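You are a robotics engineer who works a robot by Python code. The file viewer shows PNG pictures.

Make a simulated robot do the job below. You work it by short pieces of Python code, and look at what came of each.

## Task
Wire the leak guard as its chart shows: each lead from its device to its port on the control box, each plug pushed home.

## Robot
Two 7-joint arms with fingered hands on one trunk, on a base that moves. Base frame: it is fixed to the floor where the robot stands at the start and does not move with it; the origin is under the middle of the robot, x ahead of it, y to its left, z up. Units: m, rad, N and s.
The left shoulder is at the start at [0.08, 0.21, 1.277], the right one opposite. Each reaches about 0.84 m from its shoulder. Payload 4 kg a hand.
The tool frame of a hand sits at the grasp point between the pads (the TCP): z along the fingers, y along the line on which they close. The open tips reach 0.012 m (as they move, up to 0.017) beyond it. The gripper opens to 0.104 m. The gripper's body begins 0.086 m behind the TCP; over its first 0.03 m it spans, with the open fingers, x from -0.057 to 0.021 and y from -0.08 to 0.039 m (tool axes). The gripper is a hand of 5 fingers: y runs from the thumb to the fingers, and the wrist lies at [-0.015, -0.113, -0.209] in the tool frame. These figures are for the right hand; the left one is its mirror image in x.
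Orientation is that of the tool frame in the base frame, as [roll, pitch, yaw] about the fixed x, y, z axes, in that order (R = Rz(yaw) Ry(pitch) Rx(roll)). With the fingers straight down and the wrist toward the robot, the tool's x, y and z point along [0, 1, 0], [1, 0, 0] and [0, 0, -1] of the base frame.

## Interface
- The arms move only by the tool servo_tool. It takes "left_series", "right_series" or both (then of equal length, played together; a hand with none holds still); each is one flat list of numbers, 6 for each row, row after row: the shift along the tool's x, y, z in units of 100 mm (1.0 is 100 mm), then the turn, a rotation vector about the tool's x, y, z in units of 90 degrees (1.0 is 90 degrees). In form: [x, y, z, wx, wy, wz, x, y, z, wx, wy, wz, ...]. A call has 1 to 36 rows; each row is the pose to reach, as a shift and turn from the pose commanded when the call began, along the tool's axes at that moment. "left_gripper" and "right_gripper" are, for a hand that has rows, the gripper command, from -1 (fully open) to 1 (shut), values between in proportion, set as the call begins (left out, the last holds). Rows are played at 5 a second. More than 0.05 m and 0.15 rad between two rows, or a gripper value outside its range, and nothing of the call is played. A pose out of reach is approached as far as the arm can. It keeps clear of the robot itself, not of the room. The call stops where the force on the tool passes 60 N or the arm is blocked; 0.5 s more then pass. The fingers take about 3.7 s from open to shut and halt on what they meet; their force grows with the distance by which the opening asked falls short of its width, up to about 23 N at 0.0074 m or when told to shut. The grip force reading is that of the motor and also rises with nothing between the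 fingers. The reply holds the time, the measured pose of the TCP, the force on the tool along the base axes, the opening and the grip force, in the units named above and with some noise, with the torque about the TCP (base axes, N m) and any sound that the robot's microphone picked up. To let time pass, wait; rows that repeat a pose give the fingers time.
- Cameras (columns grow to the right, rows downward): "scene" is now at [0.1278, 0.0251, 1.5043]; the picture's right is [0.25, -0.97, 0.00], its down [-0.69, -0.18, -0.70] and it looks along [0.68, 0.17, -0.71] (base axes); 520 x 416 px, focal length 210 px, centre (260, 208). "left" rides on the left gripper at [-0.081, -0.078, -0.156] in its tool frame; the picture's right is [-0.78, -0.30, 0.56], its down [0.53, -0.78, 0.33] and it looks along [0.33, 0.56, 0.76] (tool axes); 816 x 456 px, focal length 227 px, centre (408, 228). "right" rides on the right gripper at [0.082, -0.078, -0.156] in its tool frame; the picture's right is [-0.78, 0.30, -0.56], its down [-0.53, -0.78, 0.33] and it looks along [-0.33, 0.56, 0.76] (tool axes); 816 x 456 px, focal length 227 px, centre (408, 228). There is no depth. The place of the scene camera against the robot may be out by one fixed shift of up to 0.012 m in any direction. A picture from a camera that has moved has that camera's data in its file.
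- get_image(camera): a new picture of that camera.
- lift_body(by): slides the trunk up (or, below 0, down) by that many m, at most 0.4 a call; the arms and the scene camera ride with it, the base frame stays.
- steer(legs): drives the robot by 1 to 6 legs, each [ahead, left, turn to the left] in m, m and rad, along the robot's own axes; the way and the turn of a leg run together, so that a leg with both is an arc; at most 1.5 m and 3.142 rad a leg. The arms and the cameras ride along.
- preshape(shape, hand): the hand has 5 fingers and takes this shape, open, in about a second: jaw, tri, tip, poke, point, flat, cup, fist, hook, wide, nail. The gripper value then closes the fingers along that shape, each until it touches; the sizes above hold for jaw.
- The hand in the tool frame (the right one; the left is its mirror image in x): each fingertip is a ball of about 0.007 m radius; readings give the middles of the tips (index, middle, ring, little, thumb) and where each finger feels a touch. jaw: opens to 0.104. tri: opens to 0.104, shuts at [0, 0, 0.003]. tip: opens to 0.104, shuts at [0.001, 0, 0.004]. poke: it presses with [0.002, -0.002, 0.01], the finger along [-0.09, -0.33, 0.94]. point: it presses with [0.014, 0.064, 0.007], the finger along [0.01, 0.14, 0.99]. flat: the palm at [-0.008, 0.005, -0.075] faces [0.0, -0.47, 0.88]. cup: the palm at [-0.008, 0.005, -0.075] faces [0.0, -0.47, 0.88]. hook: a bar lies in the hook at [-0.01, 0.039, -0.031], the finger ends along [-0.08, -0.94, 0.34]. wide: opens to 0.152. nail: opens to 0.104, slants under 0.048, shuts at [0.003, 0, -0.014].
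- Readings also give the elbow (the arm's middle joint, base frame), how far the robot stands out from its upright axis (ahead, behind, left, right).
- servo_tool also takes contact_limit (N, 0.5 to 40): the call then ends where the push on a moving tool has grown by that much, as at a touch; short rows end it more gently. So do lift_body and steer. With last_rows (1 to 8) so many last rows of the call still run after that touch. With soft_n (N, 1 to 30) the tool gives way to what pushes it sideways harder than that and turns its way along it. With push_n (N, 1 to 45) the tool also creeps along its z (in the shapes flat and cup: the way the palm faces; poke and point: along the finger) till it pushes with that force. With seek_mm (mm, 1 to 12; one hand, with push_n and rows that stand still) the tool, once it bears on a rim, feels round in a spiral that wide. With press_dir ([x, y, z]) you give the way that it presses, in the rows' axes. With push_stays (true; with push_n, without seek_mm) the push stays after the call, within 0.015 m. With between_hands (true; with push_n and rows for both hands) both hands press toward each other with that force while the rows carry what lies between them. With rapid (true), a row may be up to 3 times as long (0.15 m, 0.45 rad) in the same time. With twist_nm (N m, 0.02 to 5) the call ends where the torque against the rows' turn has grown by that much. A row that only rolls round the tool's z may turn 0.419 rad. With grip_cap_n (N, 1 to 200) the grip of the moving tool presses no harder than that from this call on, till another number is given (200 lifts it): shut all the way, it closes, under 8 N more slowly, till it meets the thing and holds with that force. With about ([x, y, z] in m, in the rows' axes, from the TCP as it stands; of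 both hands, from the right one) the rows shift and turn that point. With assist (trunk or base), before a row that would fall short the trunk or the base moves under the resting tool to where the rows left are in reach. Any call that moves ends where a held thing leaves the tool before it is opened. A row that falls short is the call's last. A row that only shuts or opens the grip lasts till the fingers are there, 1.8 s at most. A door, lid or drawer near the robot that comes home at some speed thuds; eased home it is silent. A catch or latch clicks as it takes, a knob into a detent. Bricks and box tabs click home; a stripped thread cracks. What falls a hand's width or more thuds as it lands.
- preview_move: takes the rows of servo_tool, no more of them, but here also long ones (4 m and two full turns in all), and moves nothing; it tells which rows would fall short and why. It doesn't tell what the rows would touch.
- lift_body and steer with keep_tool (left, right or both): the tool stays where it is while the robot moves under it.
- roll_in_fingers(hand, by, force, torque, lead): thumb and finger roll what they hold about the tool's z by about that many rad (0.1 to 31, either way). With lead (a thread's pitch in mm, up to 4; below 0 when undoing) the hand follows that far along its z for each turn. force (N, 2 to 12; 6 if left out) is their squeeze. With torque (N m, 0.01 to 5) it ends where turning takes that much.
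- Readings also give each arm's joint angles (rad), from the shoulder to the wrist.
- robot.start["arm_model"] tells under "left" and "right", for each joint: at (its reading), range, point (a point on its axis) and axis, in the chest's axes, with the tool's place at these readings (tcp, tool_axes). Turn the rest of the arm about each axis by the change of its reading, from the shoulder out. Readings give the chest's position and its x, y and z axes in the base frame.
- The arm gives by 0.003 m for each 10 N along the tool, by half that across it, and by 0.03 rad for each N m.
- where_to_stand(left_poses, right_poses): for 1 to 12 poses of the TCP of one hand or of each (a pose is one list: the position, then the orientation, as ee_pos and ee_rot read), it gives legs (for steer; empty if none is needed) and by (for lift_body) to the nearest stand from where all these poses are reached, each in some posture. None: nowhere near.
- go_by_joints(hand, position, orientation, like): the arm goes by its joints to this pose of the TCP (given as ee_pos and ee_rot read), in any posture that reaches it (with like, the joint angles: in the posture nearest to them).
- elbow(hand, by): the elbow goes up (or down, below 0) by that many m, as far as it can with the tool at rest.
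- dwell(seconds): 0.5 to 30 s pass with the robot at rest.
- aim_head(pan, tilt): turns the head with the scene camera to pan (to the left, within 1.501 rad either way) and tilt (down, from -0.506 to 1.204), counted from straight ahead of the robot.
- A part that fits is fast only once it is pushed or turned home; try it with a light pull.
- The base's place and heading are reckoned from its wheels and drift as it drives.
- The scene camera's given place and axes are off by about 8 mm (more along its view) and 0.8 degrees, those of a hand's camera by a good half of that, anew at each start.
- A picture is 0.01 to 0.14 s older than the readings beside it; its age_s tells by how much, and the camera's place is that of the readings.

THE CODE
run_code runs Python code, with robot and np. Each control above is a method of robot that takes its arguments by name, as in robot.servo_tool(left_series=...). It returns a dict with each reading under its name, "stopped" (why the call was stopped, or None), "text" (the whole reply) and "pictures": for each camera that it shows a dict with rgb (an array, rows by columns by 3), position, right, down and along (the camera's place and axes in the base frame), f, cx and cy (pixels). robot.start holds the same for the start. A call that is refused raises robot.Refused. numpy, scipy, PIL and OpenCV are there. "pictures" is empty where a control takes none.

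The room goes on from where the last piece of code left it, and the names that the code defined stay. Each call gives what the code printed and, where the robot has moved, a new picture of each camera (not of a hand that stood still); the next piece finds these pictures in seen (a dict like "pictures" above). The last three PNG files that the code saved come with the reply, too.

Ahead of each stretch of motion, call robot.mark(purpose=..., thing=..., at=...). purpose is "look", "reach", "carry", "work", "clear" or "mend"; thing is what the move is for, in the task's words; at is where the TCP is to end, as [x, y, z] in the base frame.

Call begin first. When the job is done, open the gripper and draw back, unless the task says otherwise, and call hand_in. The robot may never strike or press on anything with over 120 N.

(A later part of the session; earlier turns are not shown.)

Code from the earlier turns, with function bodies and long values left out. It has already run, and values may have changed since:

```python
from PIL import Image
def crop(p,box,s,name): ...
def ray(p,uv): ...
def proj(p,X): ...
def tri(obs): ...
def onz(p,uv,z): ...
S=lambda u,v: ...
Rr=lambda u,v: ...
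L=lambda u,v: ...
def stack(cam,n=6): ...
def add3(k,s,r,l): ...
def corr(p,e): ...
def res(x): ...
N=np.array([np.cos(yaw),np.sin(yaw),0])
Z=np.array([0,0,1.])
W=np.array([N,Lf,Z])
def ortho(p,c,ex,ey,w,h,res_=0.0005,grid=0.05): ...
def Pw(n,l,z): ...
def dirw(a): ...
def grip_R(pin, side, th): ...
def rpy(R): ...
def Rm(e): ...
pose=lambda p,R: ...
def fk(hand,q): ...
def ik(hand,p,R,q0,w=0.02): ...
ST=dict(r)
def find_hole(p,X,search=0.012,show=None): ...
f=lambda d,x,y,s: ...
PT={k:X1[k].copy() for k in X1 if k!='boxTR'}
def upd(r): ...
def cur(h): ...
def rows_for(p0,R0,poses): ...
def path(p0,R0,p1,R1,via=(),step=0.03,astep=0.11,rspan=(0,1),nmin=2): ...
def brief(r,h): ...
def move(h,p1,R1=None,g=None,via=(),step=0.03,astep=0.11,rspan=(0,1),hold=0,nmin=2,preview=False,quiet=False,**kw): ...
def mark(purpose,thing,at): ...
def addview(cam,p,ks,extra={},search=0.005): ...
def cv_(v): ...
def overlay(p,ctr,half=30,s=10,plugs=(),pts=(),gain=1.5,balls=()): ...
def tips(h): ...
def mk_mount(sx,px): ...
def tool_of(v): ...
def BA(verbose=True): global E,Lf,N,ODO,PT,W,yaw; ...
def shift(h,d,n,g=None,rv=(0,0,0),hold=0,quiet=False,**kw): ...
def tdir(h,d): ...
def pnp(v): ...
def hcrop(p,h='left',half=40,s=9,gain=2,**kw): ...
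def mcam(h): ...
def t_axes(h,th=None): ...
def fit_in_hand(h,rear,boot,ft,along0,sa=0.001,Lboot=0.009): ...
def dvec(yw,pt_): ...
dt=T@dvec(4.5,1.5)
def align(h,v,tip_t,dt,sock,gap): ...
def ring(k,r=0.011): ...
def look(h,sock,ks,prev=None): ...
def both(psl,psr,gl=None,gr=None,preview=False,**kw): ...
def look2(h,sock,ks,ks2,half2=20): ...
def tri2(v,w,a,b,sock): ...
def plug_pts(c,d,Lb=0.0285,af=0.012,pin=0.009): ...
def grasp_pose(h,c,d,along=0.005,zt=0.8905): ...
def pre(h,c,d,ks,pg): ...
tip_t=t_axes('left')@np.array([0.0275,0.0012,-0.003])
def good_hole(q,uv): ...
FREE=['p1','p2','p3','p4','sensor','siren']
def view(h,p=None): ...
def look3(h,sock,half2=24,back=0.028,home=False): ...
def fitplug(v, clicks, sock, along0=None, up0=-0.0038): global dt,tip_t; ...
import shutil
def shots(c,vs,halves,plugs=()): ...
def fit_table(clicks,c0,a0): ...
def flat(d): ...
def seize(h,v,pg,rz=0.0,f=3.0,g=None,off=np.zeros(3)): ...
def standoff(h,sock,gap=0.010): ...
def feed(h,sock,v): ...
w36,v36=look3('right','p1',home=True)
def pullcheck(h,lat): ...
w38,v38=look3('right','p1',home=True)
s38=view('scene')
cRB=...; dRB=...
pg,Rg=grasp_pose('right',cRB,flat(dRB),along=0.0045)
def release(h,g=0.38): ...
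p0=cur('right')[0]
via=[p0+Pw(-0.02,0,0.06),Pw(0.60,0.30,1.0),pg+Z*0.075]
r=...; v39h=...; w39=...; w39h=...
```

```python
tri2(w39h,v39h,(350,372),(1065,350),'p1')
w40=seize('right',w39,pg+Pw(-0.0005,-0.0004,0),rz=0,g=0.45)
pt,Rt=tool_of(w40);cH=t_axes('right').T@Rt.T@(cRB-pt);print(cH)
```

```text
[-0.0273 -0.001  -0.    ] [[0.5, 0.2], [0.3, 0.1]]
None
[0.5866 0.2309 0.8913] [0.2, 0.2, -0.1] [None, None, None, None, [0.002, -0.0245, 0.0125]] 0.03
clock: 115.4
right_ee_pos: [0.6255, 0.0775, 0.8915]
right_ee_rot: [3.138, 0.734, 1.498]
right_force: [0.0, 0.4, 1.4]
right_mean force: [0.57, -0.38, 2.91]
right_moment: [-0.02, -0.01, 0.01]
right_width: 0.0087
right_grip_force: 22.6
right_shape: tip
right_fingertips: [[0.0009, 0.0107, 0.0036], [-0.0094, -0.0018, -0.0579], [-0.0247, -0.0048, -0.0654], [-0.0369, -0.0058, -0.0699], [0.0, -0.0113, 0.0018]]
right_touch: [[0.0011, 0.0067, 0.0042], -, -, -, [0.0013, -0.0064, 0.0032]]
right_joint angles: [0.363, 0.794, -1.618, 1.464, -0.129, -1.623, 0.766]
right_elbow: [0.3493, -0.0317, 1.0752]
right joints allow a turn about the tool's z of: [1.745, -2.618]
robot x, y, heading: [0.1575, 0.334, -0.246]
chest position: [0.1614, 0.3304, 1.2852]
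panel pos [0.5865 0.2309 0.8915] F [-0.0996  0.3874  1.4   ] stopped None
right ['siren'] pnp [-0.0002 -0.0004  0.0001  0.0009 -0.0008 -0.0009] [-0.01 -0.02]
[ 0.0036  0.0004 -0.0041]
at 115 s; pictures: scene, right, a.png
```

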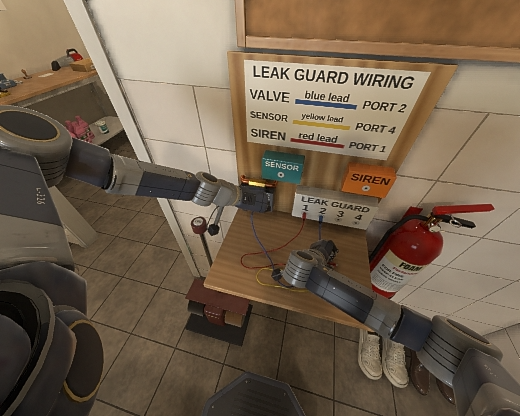

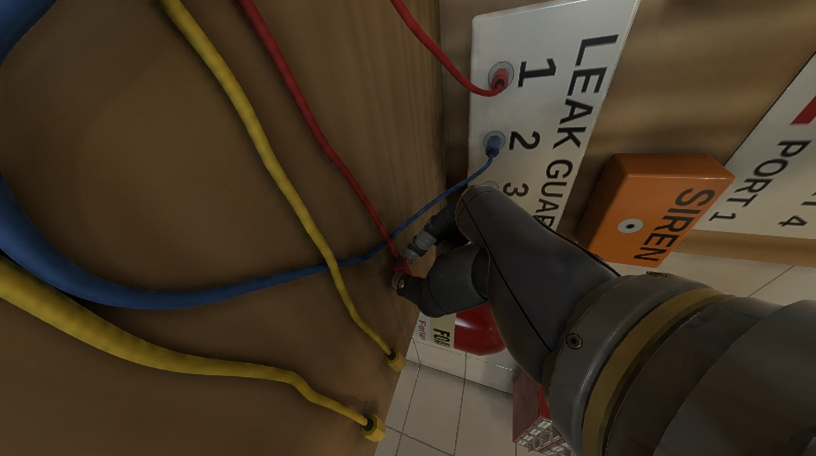

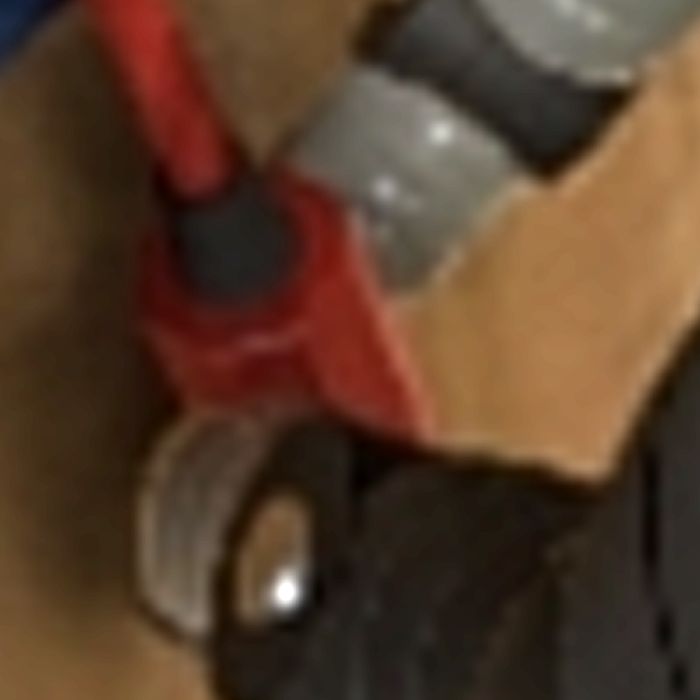

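```python
fitplug(w40,[(w40,'rear',(243,255),0),(w40,'boot',(198,172),0),(w40,'edge',(430,425),0),(w40,'edge',(172,390),0)],'siren',cH[0]+0.0005,up0=-0.0042)
p1,Ri=standoff('right','siren');p0=cur('right')[0]
via=[p0+Pw(0,-0.01,0.06),Pw(0.60,0.17,0.98),Pw(0.63,0.18,1.10),p1-N*0.04]
r=move('right',p1,Ri,via=via,rspan=(0.1,0.95),step=0.025,astep=0.11,preview=True)
import os;os.remove('b.png')
if r['text'].startswith('every'):
    mark('carry','red lead, second plug to the siren',p1+N*0.019)
    r=move('right',p1,Ri,via=via,rspan=(0.1,0.95),step=0.025,astep=0.11,hold=1)
    w41,v41=look3('right','siren',half2=20)
```

```text
centre [ 0.0039 -0.0002 -0.0047] yaw,pitch [ 1.9028 -0.8744] +- [1.6413 1.3799] tip [ 0.0272  0.0006 -0.0051] res [-0.8  0.6 -0.1 -0.1  0.6  2.3 -0.7 -0.6  0.2 -0.1 -0.1]
tip-sock [-0.1457  0.0239 -0.2168] dir [ 0.2109 -0.9774 -0.0129]
20 every row is in reach
right fingertips at the last pose, as now bent (base frame): [[0.73, 0.011, 1.102], [0.693, 0.008, 1.154], [0.699, 0.003, 1.17], [0.704, 0.001, 1.182], [0.723, -0.01, 1.104]]
clock: 120.6
right_ee_pos: [0.7245, 0.0004, 1.1059]
right_ee_rot: [-3.139, 0.741, 2.872]
right_force: [0.5, -0.6, -1.0]
right_moment: [0.02, -0.01, -0.02]
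right_width: 0.0093
right_grip_force: 10.4
right_shape: tip
right_fingertips: [[0.0009, 0.0107, 0.0036], [-0.0089, -0.0019, -0.0591], [-0.0253, -0.0041, -0.0663], [-0.0368, -0.0055, -0.0713], [0.0013, -0.0122, 0.0029]]
right_touch: [[0.0009, 0.0075, 0.0035], -, -, -, [0.0014, -0.0069, 0.0029]]
right_joint angles: [0.92, 1.435, -1.466, 1.459, 1.756, -0.764, -1.407]
right_elbow: [0.2845, -0.1732, 1.2417]
right joints allow a turn about the tool's z of: [0.349, -2.618]
robot x, y, heading: [0.1575, 0.334, -0.246]
chest position: [0.1613, 0.3286, 1.2865]
panel pos [0.7016 0.1809 1.1059] F [ 0.6337 -0.4565 -1.    ] stopped None
right ['p3', 'p4', 'sensor'] pnp [-0.0004 -0.0003 -0.0002  0.0006 -0.0011  0.0006] [ 0.    0.01 -0.03 -0.03  0.01 -0.  ]
left ['p3', 'p4', 'siren'] pnp [ 0.0001 -0.0005 -0.0001  0.0027  0.0001  0.0003] [ 0.01 -0.03 -0.02 -0.01  0.01 -0.01]
tool [0.7016 0.1821 1.1051]
at 121 s; pictures: scene, right, a.png
```

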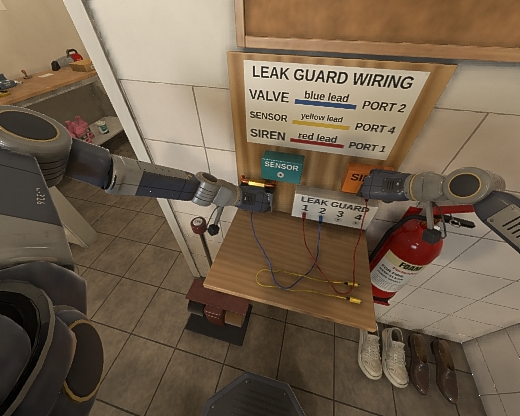

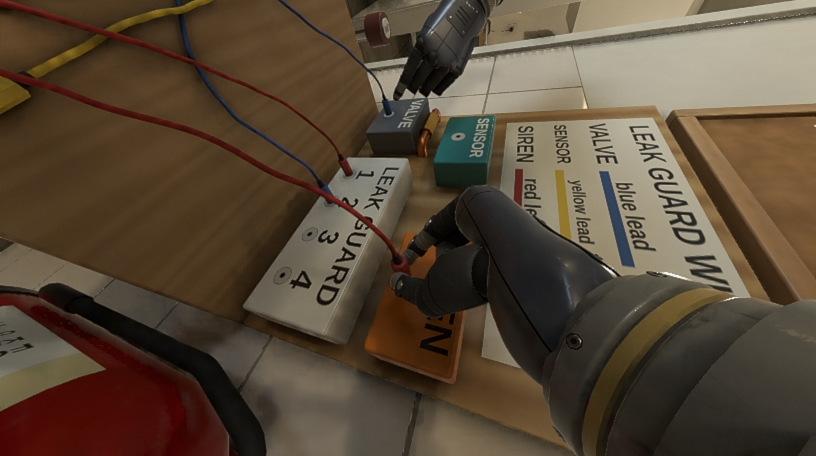

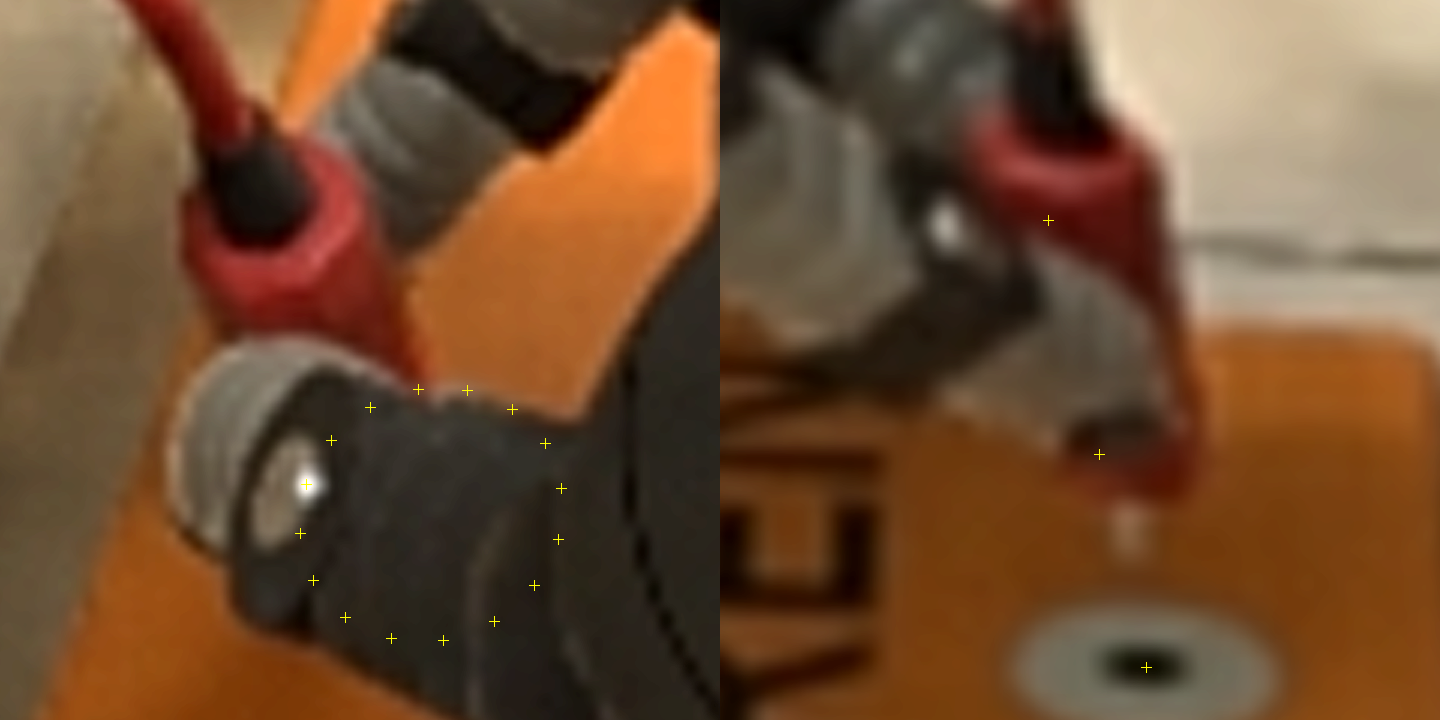

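```python
fitplug(w41,[(w41,'rear',(272,208),0),(w41,'boot',(228,128),0),(w41,'edge',(428,365),0),(w41,'edge',(214,320),0),(v41,'rear',(1063,142),720),(v41,'boot',(1043,35),720),(v41,'tip',(1137,560),720)],'siren',cH[0]+0.0005,up0=-0.004)
d,rv=align('right',w41,tip_t,dt,'siren',0.003);print(W@d,np.degrees(W@rv))
if np.linalg.norm(d)<0.014 and np.linalg.norm(rv)<0.15:
    r=shift('right',d,3,rv=rv,hold=1,quiet=True)
    w42,v42=look3('right','siren',half2=20);pt,Rt=tool_of(w42);print('tip-sock',W@(pt+Rt@tip_t-PT['siren']),W@cur('right')[0],r['right_force'],r['right_grip_force'])
```

```text
centre [ 0.0046 -0.0005 -0.005 ] yaw,pitch [-2.997   2.0384] +- [0.9089 0.6179] tip [ 0.0279 -0.0017 -0.0042] res [-0.5  1.1  0.9 -0.4 -0.5  1.1  0.9  1.2  0.6 -1.8  0.2 -0.9  0.  -1.4 -0.3  0.2  0.6]
tip-sock [-0.0092 -0.0015 -0.0012] dir [ 0.9962 -0.0748  0.0437]
[ 0.0063 -0.0006  0.0024] [-0.      2.5095  4.2937]
right ['p3', 'p4', 'sensor'] pnp [ 0.0004  0.0002  0.0001 -0.0006  0.0013 -0.0001] [ 0.05  0.01 -0.02 -0.   -0.    0.  ]
left ['p3', 'p4', 'siren'] pnp [-0.0001 -0.0001  0.0002  0.0005  0.0003 -0.0012] [-0.03 -0.05 -0.06 -0.03  0.07  0.06]
tool [0.7076 0.1815 1.1069]
tip-sock [-0.0033 -0.0001 -0.0006] [0.7075 0.1819 1.1066] [-0.7, 0.0, -0.2] 10.2
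at 122 s; pictures: scene, right, b.png, a.png
```

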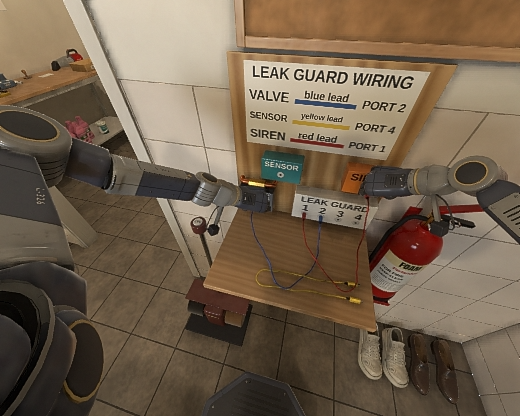

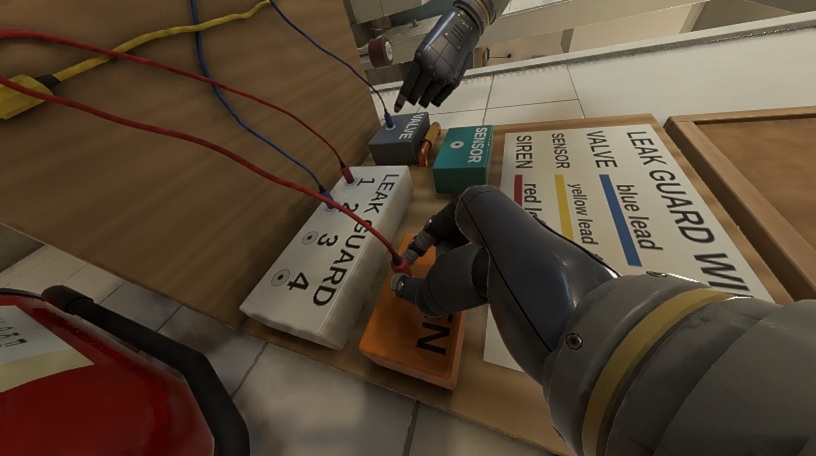

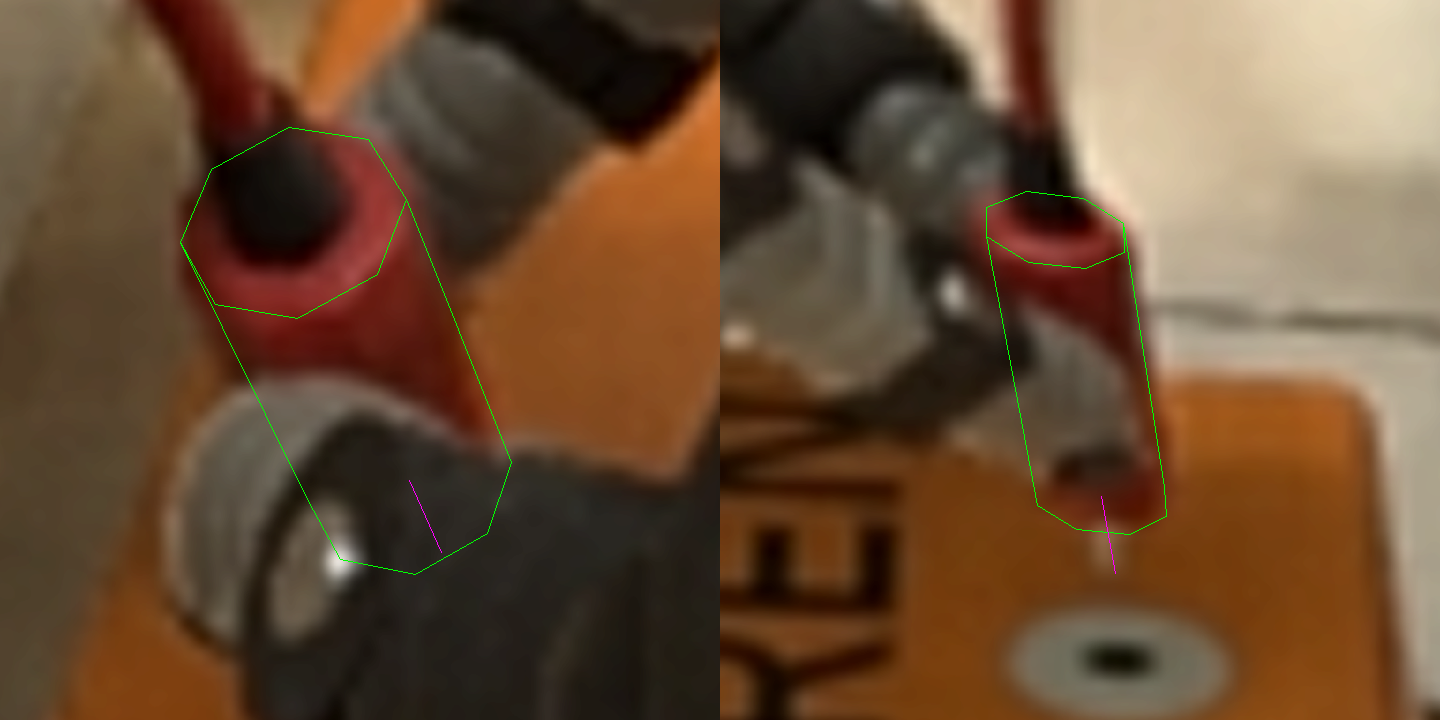

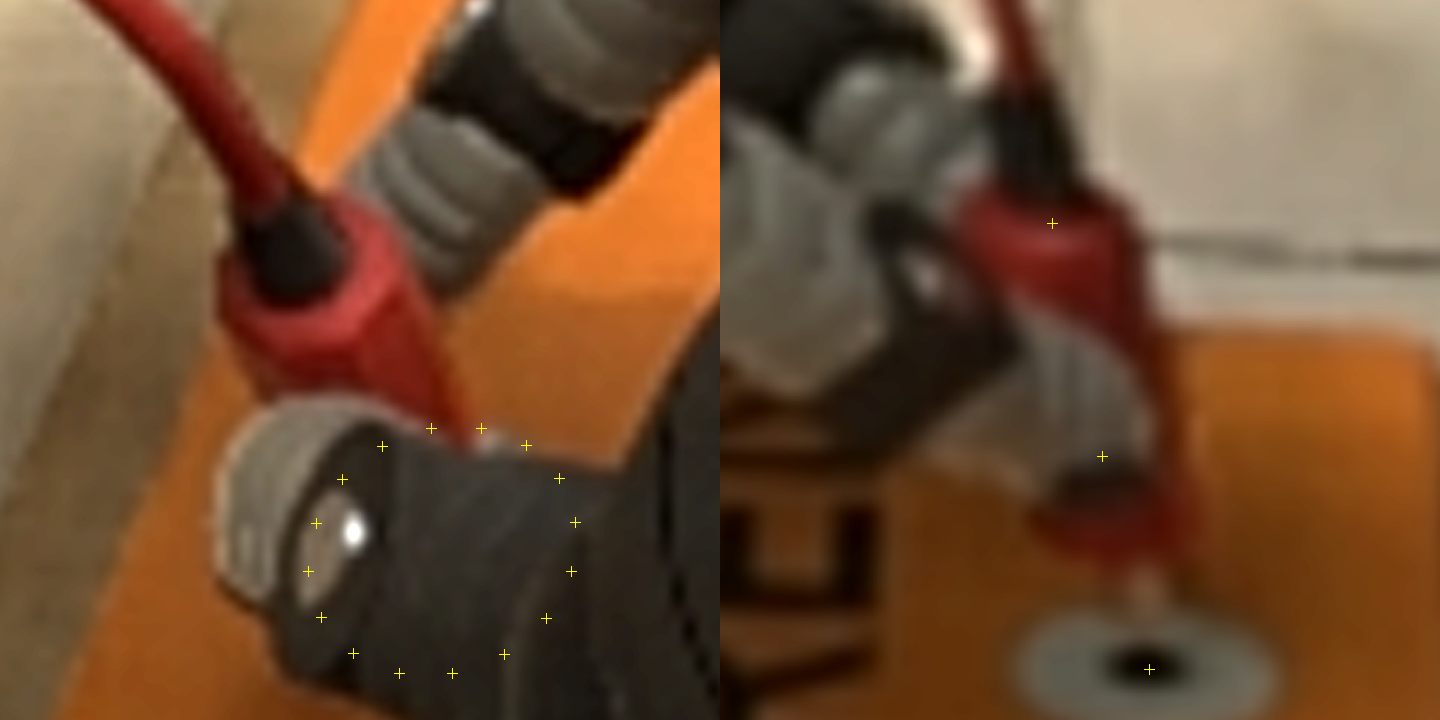

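```python
mark('work','red lead, push the plug home in the siren',cur('right')[0]+N*0.013)
FREE.remove('siren')
w43,e=feed('right','siren',w42)
w43,v43=look3('right','siren',home=True,half2=20);shutil.move('a.png','b.png')
if e[0]>0.0028:
    r=shift('right',Pw(0,-0.0028,-0.0005),8,push_n=15.0,press_dir=tdir('right',N))
    w44,v44=look3('right','siren',home=True,half2=20)
```

```text
right ['p3', 'p4', 'sensor'] pnp [-0.0004  0.0006 -0.0005 -0.0011 -0.0014 -0.0012] [-0.    0.06 -0.03  0.01  0.01 -0.04]
fed: tip-sock [ 0.004  -0.0013  0.0009] F [-0.199  -2.8391  0.1   ] 17.6 stopped in row 6 (right hand): the force on the tool changed by as much as was asked; the commanded pose now lies on the row's line, as far along as the tool got
right ['p3', 'p4', 'sensor'] pnp [-0.0004  0.0006 -0.0005 -0.0011 -0.0014 -0.0012] [ 0.01  0.06 -0.04  0.01  0.   -0.04]
left ['p3', 'p4'] pnp [-0.0003  0.0004  0.0001 -0.0016 -0.0014 -0.0007] [ 0.01  0.06 -0.04 -0.02]
tool [0.7149 0.1803 1.1084]
clock: 125.7
right_ee_pos: [0.7464, -0.0031, 1.1089]
right_ee_rot: [3.132, 0.69, 2.94]
right_force: [-8.6, 3.2, 0.5]
right_moment: [0.0, 0.05, 0.03]
right_width: 0.0084
right_grip_force: 23.0
right_shape: tip
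right_fingertips: [[0.0021, 0.0102, 0.0042], [-0.0089, -0.0019, -0.0591], [-0.0253, -0.0041, -0.0663], [-0.0368, -0.0055, -0.0713], [0.0018, -0.0102, 0.0006]]
right_touch: [[0.0019, 0.0068, 0.0036], -, -, -, [0.0034, -0.0074, 0.0032]]
right_joint angles: [0.812, 1.419, -1.377, 1.244, 1.874, -0.925, -1.597]
right_elbow: [0.3118, -0.16, 1.2365]
right joints allow a turn about the tool's z of: [0.524, -2.094]
robot x, y, heading: [0.1575, 0.334, -0.246]
chest position: [0.159, 0.3304, 1.2861]
heard: snap
panel pos [0.7236 0.1829 1.1089] F [-9.126   0.9568  0.5   ] stopped None
right ['p3', 'p4', 'sensor'] pnp [-0.0003 -0.0003  0.0012  0.0005 -0.0012 -0.0009] [ 0.02  0.03  0.02 -0.05 -0.1   0.  ]
left ['p3', 'p4'] pnp [ 0.      0.0001  0.     -0.0004  0.0001 -0.    ] [ 0.02  0.03 -0.02 -0.02]
tool [0.7236 0.1816 1.1088]
at 126 s; pictures: scene, right, b.png, a.png
```

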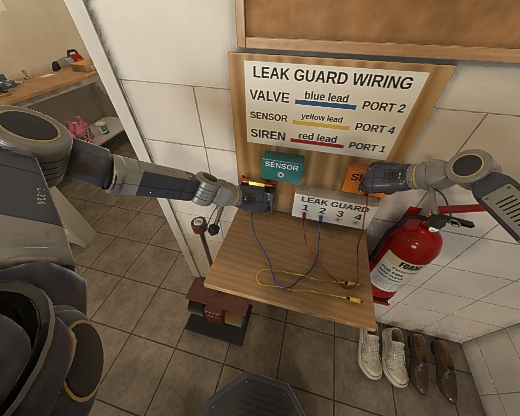

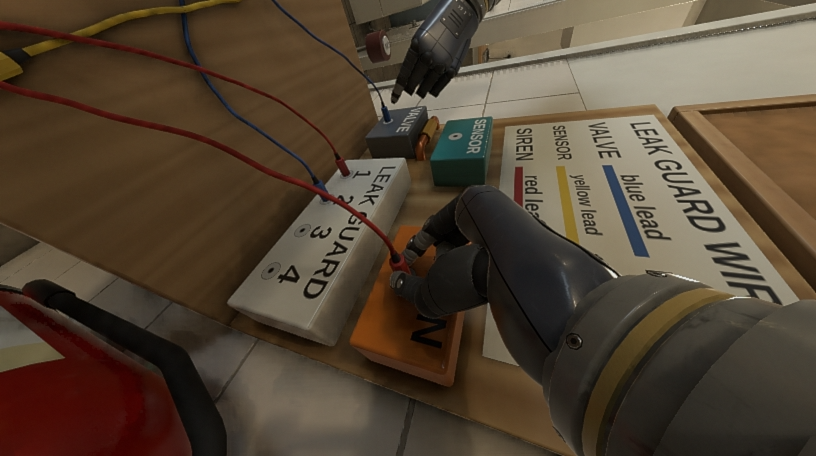

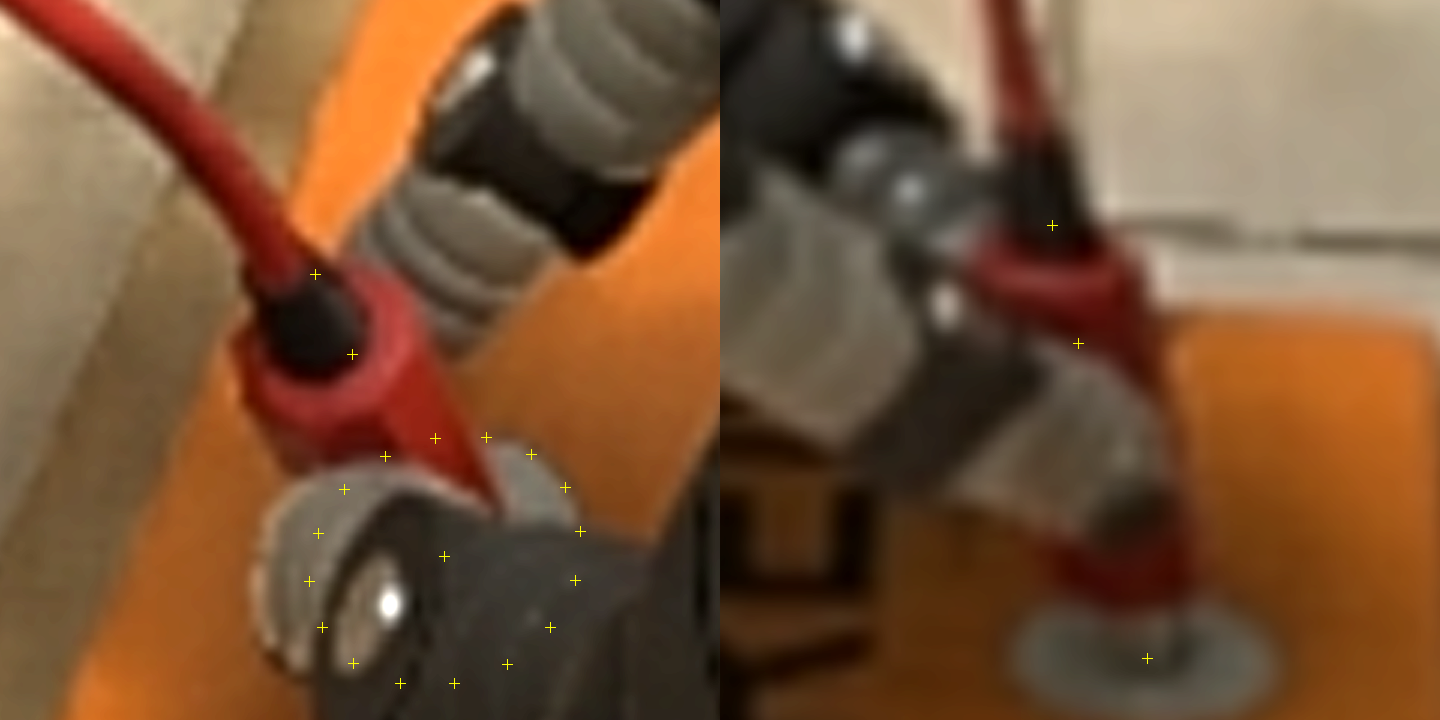

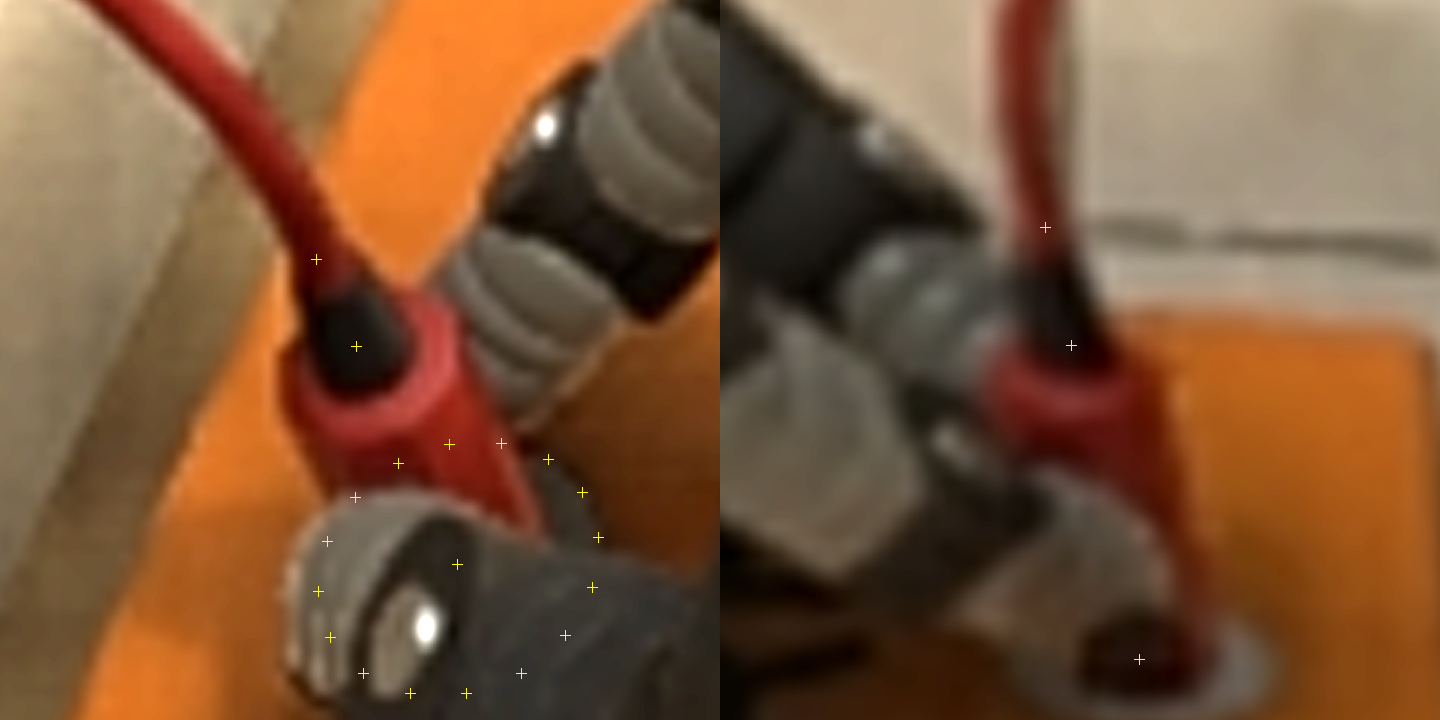

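```python
tri2(w44,v44,(367,360),(1076,372),'siren')
pullcheck('right',0.003)
w45,v45=look3('right','siren',home=True,half2=20);shutil.move('a.png','b.png')
s45=view('scene',stack('scene',6))
crop(s45['p'],(290,190,400,320),9,'a.png')
Image.fromarray(np.vstack([v45['p']['rgb'],w45['p']['rgb']])).resize((1224,1368),Image.BICUBIC).save('c.png')
```

```text
[-0.0268  0.0003  0.    ] [[-0.0, -0.0], [-0.0, 0.0]]
[-2.1721 -1.5913  2.    ] [0.7227 0.1823 1.1089] None
pull [ 3.0882 -1.1675 -0.4   ] [ 1.7253 -0.4855  0.16  ] [0.7208 0.1812 1.1081] None None 10.4
right ['p3', 'p4', 'sensor'] pnp [-0.0001 -0.0002  0.0001  0.0008 -0.0003 -0.0007] [ 0.06  0.   -0.03 -0.   -0.04 -0.02]
left ['p3', 'p4'] pnp [-0.0002  0.     -0.     -0.0001 -0.001  -0.0005] [ 0.03  0.01 -0.05 -0.  ]
tool [0.7206 0.1814 1.107 ]
scene ['p3', 'p4', 'sensor'] pnp [-0.     -0.0001 -0.0001  0.0002  0.      0.0003] [-0.03  0.11  0.05 -0.03 -0.03 -0.08]
at 128 s; pictures: scene, right, b.png, a.png, c.png
```

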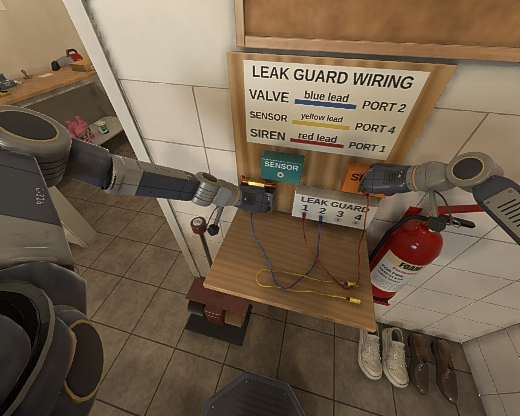

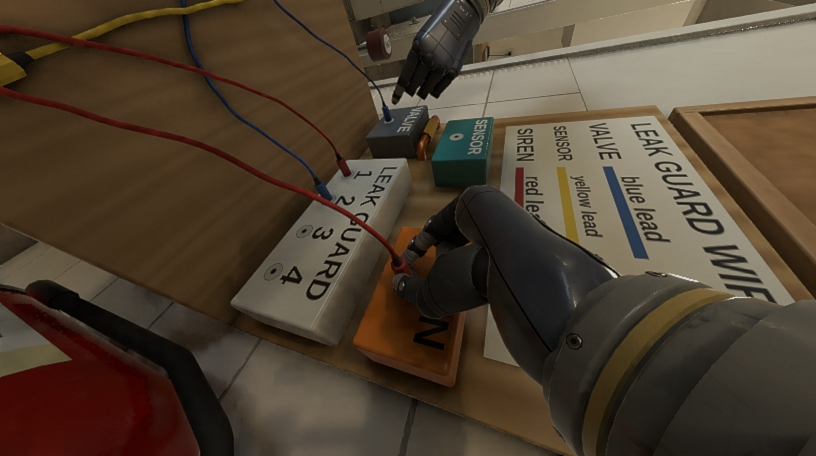

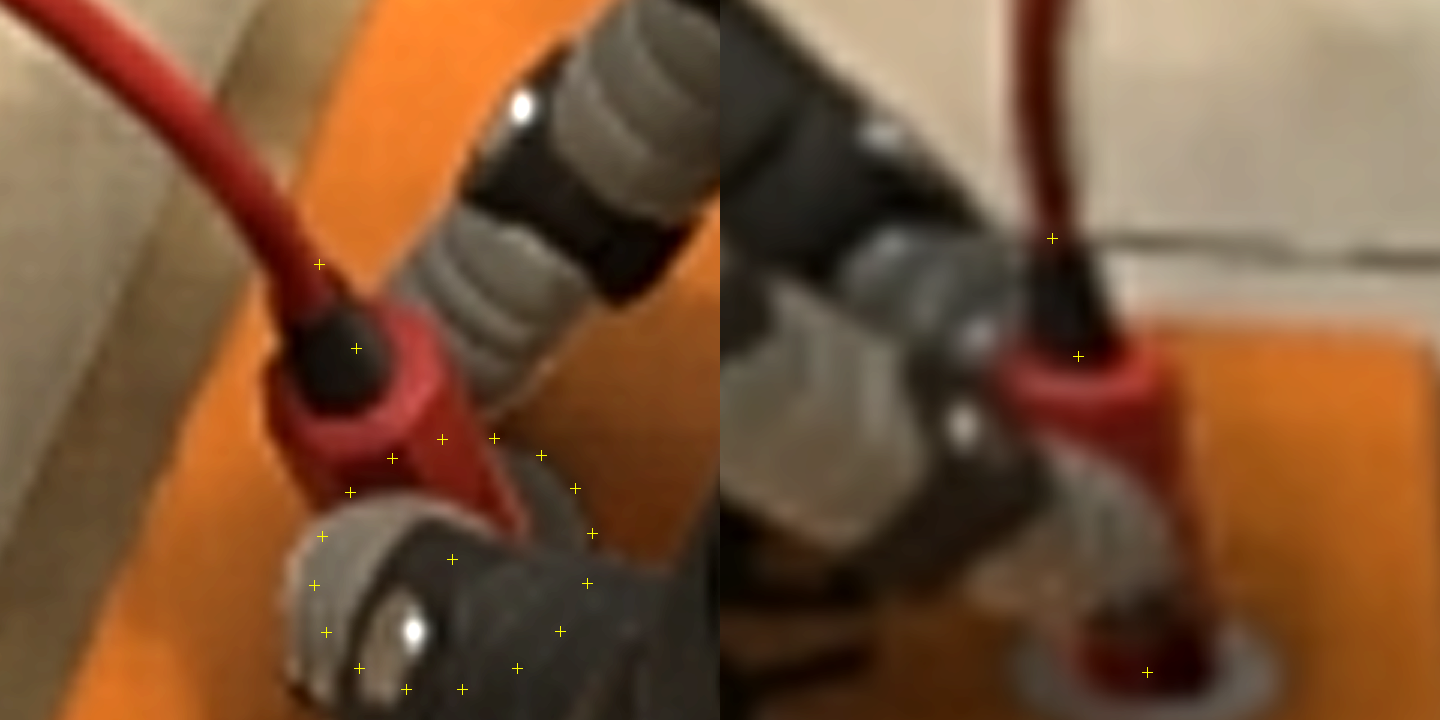

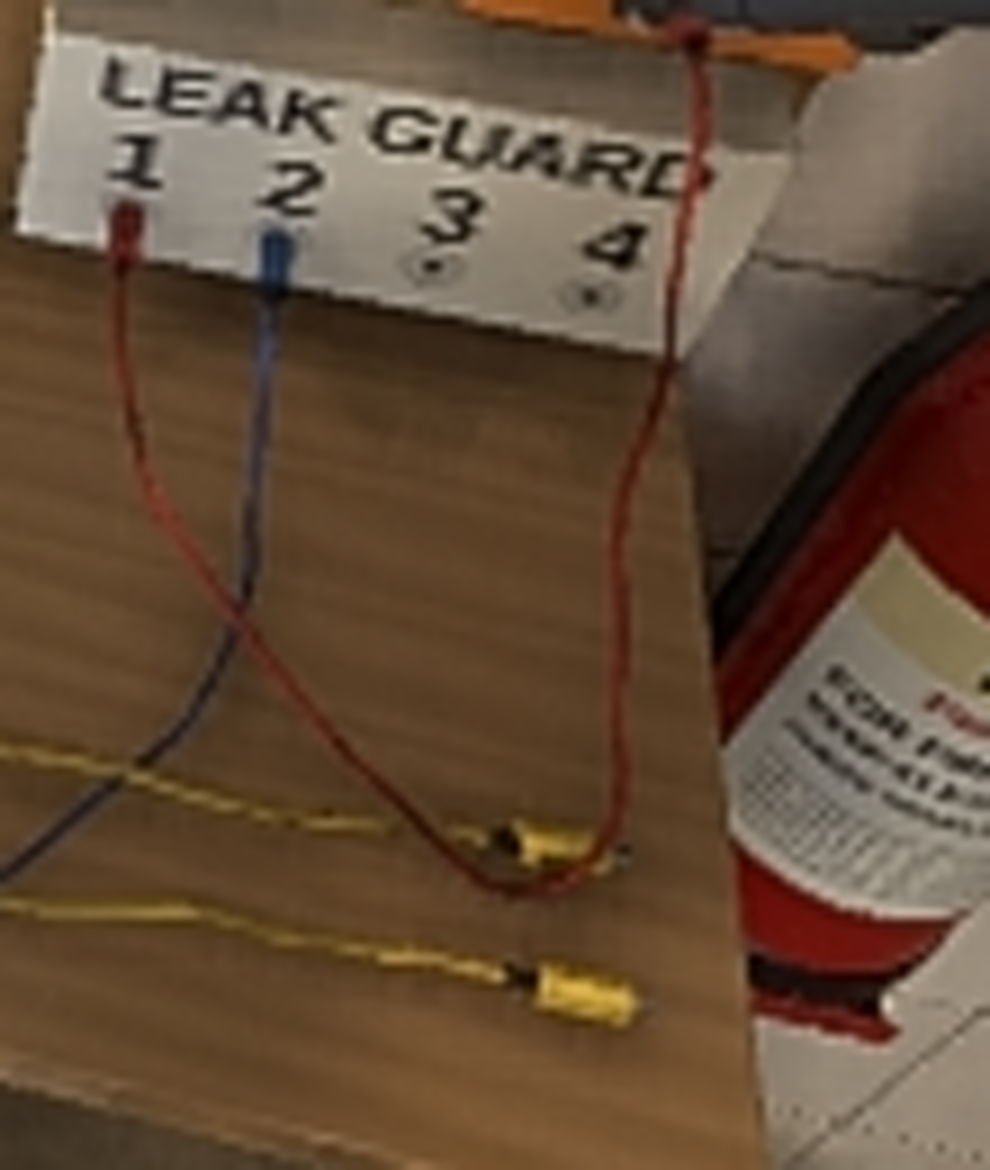

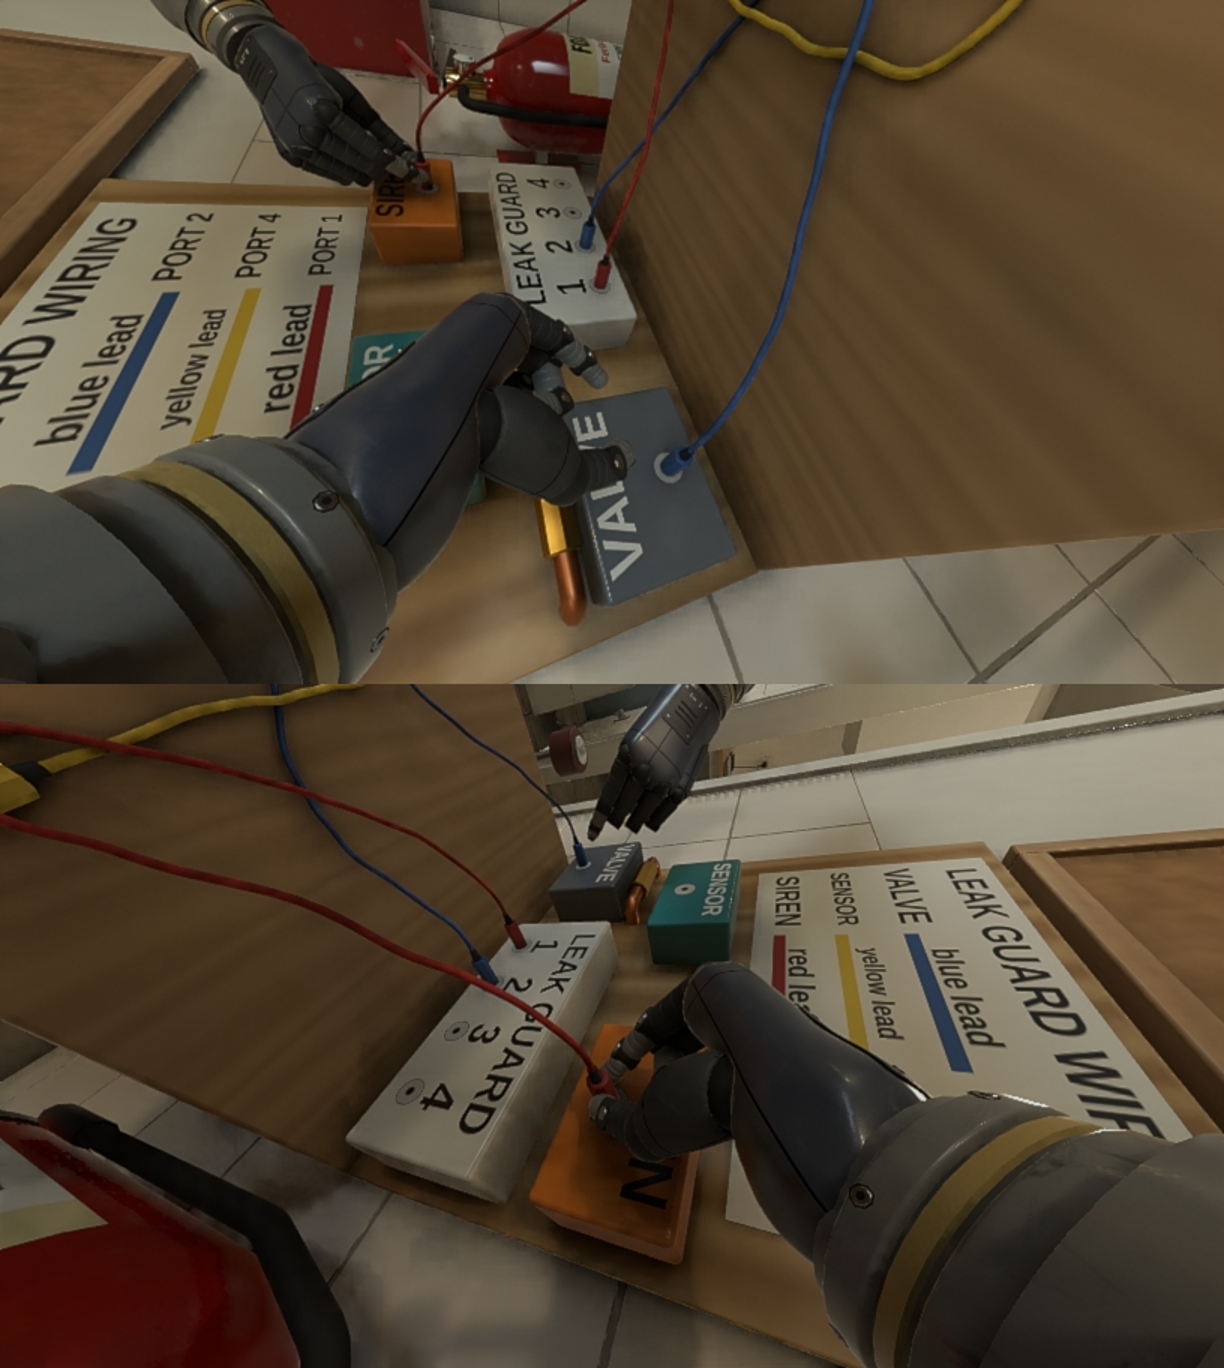

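```python
from scipy.interpolate import splprep,splev
def dense(P,n=200,k=2):
    P=np.array(P,float);t,_=splprep(P.T,s=0,k=k);return np.array(splev(np.linspace(0,1,n),t)).T
sc=np.array([(122,270),(122,380),(145,480),(190,560),(240,625),(320,725),(400,815),(460,868),(520,890),(580,875),(615,825),(622,720),(620,600),(625,510),(660,400),(680,260),(700,130),(697,60)])/9+[290,190]
ra=(np.array([(508,922),(470,885),(400,838),(300,793),(200,765),(100,743),(0,727)])-[0,684])/1.5
rb=(np.array([(0,820),(100,858),(200,880),(300,903),(400,948),(470,978),(540,1020),(590,1065)])-[0,684])/1.5
la=np.array([(604,262),(630,200),(650,130),(660,60),(668,0)])/1.5
lb=np.array([(582,0),(500,47),(450,83),(422,120),(420,155)])/1.5
qs=cv_(s45);S_=dense(sc,40);RED=[]
for i,uv in enumerate(S_):
    o_,d=ray(qs,uv);ts=np.linspace(0.55,0.9,700);Pn=o_+ts[:,None]*d
    cur_=dense(ra if i<17 else rb);u=proj(cv_(w45),Pn);dd=np.linalg.norm(u[:,None]-cur_[None],axis=2).min(1);j=dd.argmin()
    dl=np.linalg.norm(proj(cv_(v45),Pn[j])-dense(la if i<17 else lb),axis=1).min()
    print(i,W@Pn[j],round(dd[j],1),round(dl,1));RED.append(W@Pn[j])
RED=np.array(RED)
```

```text
0 [0.7071 0.3402 0.9459] 0.5 1.8
1 [0.6901 0.3385 0.9395] 0.1 3.3
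2 [0.6736 0.3355 0.9336] 0.7 4.7
3 [0.6578 0.3312 0.9279] 0.2 5.9
4 [0.6428 0.3256 0.9223] 0.3 7.1
5 [0.6289 0.3184 0.9174] 0.7 7.7
6 [0.6154 0.3095 0.9147] 0.2 6.8
7 [0.6028 0.2996 0.913 ] 0.5 5.3
8 [0.5914 0.2892 0.9115] 0.2 4.1
9 [0.581  0.2786 0.9097] 0.0 3.3
10 [0.5712 0.2681 0.9075] 0.3 2.9
11 [0.5624 0.2576 0.9038] 0.5 3.3
12 [0.5542 0.247  0.8997] 0.8 3.9
13 [0.5465 0.2363 0.8956] 0.8 4.3
14 [0.5392 0.2255 0.8915] 0.3 6.6
15 [0.5324 0.2145 0.8875] 0.2 15.3
16 [0.5262 0.2031 0.8835] 0.7 24.0
17 [0.5484 0.1764 0.8309] 0.3 84.0
18 [0.543  0.1641 0.8381] 18.9 77.5
19 [0.5432 0.152  0.848 ] 42.3 68.3
20 [0.5444 0.146  0.8678] 47.7 55.0
21 [0.5455 0.1474 0.8944] 31.2 39.5
22 [0.5472 0.1526 0.9191] 1.7 26.5
23 [0.5572 0.1555 0.9292] 0.8 14.7
24 [0.5665 0.1588 0.9401] 1.0 4.9
25 [0.5738 0.1631 0.9536] 0.2 4.3
26 [0.5808 0.1672 0.9673] 1.0 4.7
27 [0.5876 0.1712 0.9812] 0.4 4.5
28 [0.5946 0.1743 0.9946] 0.4 4.3
29 [0.6015 0.1754 1.0078] 0.7 3.4
30 [0.6085 0.1746 1.0207] 0.6 2.0
31 [0.6158 0.1742 1.0328] 0.2 1.3
32 [0.6235 0.1749 1.0444] 0.5 1.2
33 [0.6318 0.1765 1.0552] 1.1 1.8
34 [0.6405 0.1779 1.0655] 0.5 2.0
35 [0.65   0.1784 1.0751] 1.1 2.3
36 [0.6599 0.1782 1.0843] 0.4 2.1
37 [0.6715 0.1781 1.0919] 0.7 2.0
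38 [0.6846 0.1787 1.0981] 0.3 1.2
39 [0.7001 0.1798 1.1025] 2.6 0.3
at 128 s; pictures: none, as the robot has not moved
```

```python
s45['o']=(290,190);s45['s']=9;s45['xo']=0
cYB,dYB=fit_table([(s45,'mid',(587,994)),(s45,'boot',(503,974))],PT['yelB'],-89)
cYA,dYA=fit_table([(s45,'mid',(563,846)),(s45,'boot',(487,838)),(s45,'tip',(634,856))],PT['yelA'],-85)
print(W@PT['yelB'])
pg,Rg=grasp_pose('right',cYB,flat(dYB),along=0.0045)
mark('clear','red lead',cur('right')[0])
release('right')
p0=cur('right')[0];ph=pg+Pw(-0.004,0,0.028);via=[p0+Pw(-0.02,0,0.07),Pw(0.58,0.17,1.16),Pw(0.47,0.16,1.03)]
r=move('right',ph,Rg,via=via,rspan=(0.15,0.9),step=0.035,astep=0.12,preview=True)
if r['text'].startswith('every'):
    mark('reach','yellow lead, first plug',pg)
    r=move('right',ph,Rg,via=via,rspan=(0.15,0.9),step=0.035,astep=0.12,hold=1)
    w46,v46=look3('right','siren',home=True,half2=20);shutil.move('a.png','b.png');w46h,v46h=dict(w46),dict(v46)
    shots(cYB,[w46,dict(w46)],[30,75],[(cYB,dYB),(cYA,dYA)])
```

```text
[0.4875 0.158  0.8865] [-90.7604   0.4104] [-0.6  0.   0.6 -0.   0.   0.1]
[0.5372 0.1623 0.8865] [-83.8382   0.8192] [ 0.   0.2  0.5 -0.2 -0.5 -0.   0.   0.3]
[0.4871 0.1579 0.8877]
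released 0.0332 [-0.2, 0.3, 0.6] None None
25 every row is in reach
right fingertips at the last pose, as now bent (base frame): [[0.532, 0.028, 0.916], [0.512, 0.063, 0.96], [0.509, 0.058, 0.979], [0.506, 0.054, 0.99], [0.485, 0.041, 0.916]]
clock: 134.7
right_ee_pos: [0.508, 0.037, 0.9177]
right_ee_rot: [-3.141, 0.74, 1.31]
right_force: [0.4, 0.1, -0.4]
right_moment: [-0.01, 0.0, -0.02]
right_width: 0.0338
right_grip_force: 0.1
right_shape: tip
right_fingertips: [[0.0, 0.0238, 0.0039], [-0.0086, -0.0035, -0.047], [-0.025, -0.007, -0.0549], [-0.0363, -0.0091, -0.062], [-0.0007, -0.0237, 0.0025]]
right_joint angles: [0.531, 1.072, -2.059, 1.85, 0.218, -1.932, 1.258]
right_elbow: [0.3638, -0.096, 1.1533]
right joints allow a turn about the tool's z of: [0.175, -4.189]
robot x, y, heading: [0.1575, 0.334, -0.246]
chest position: [0.1613, 0.3295, 1.2854]
panel pos [0.4828 0.1624 0.9177] F [ 0.3625  0.1965 -0.4   ] stopped None
right ['p3', 'p4'] pnp [-0.0008 -0.0008 -0.0003  0.0034 -0.0017 -0.0019] [-0.03 -0.07 -0.01  0.03]
left ['p3', 'p4'] pnp [ 0.0002 -0.0005 -0.0001  0.0031  0.0008  0.0005] [ 0.04 -0.05 -0.01  0.  ]
tool [0.4827 0.1619 0.9161]
at 135 s; pictures: scene, right, b.png, a.png
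```

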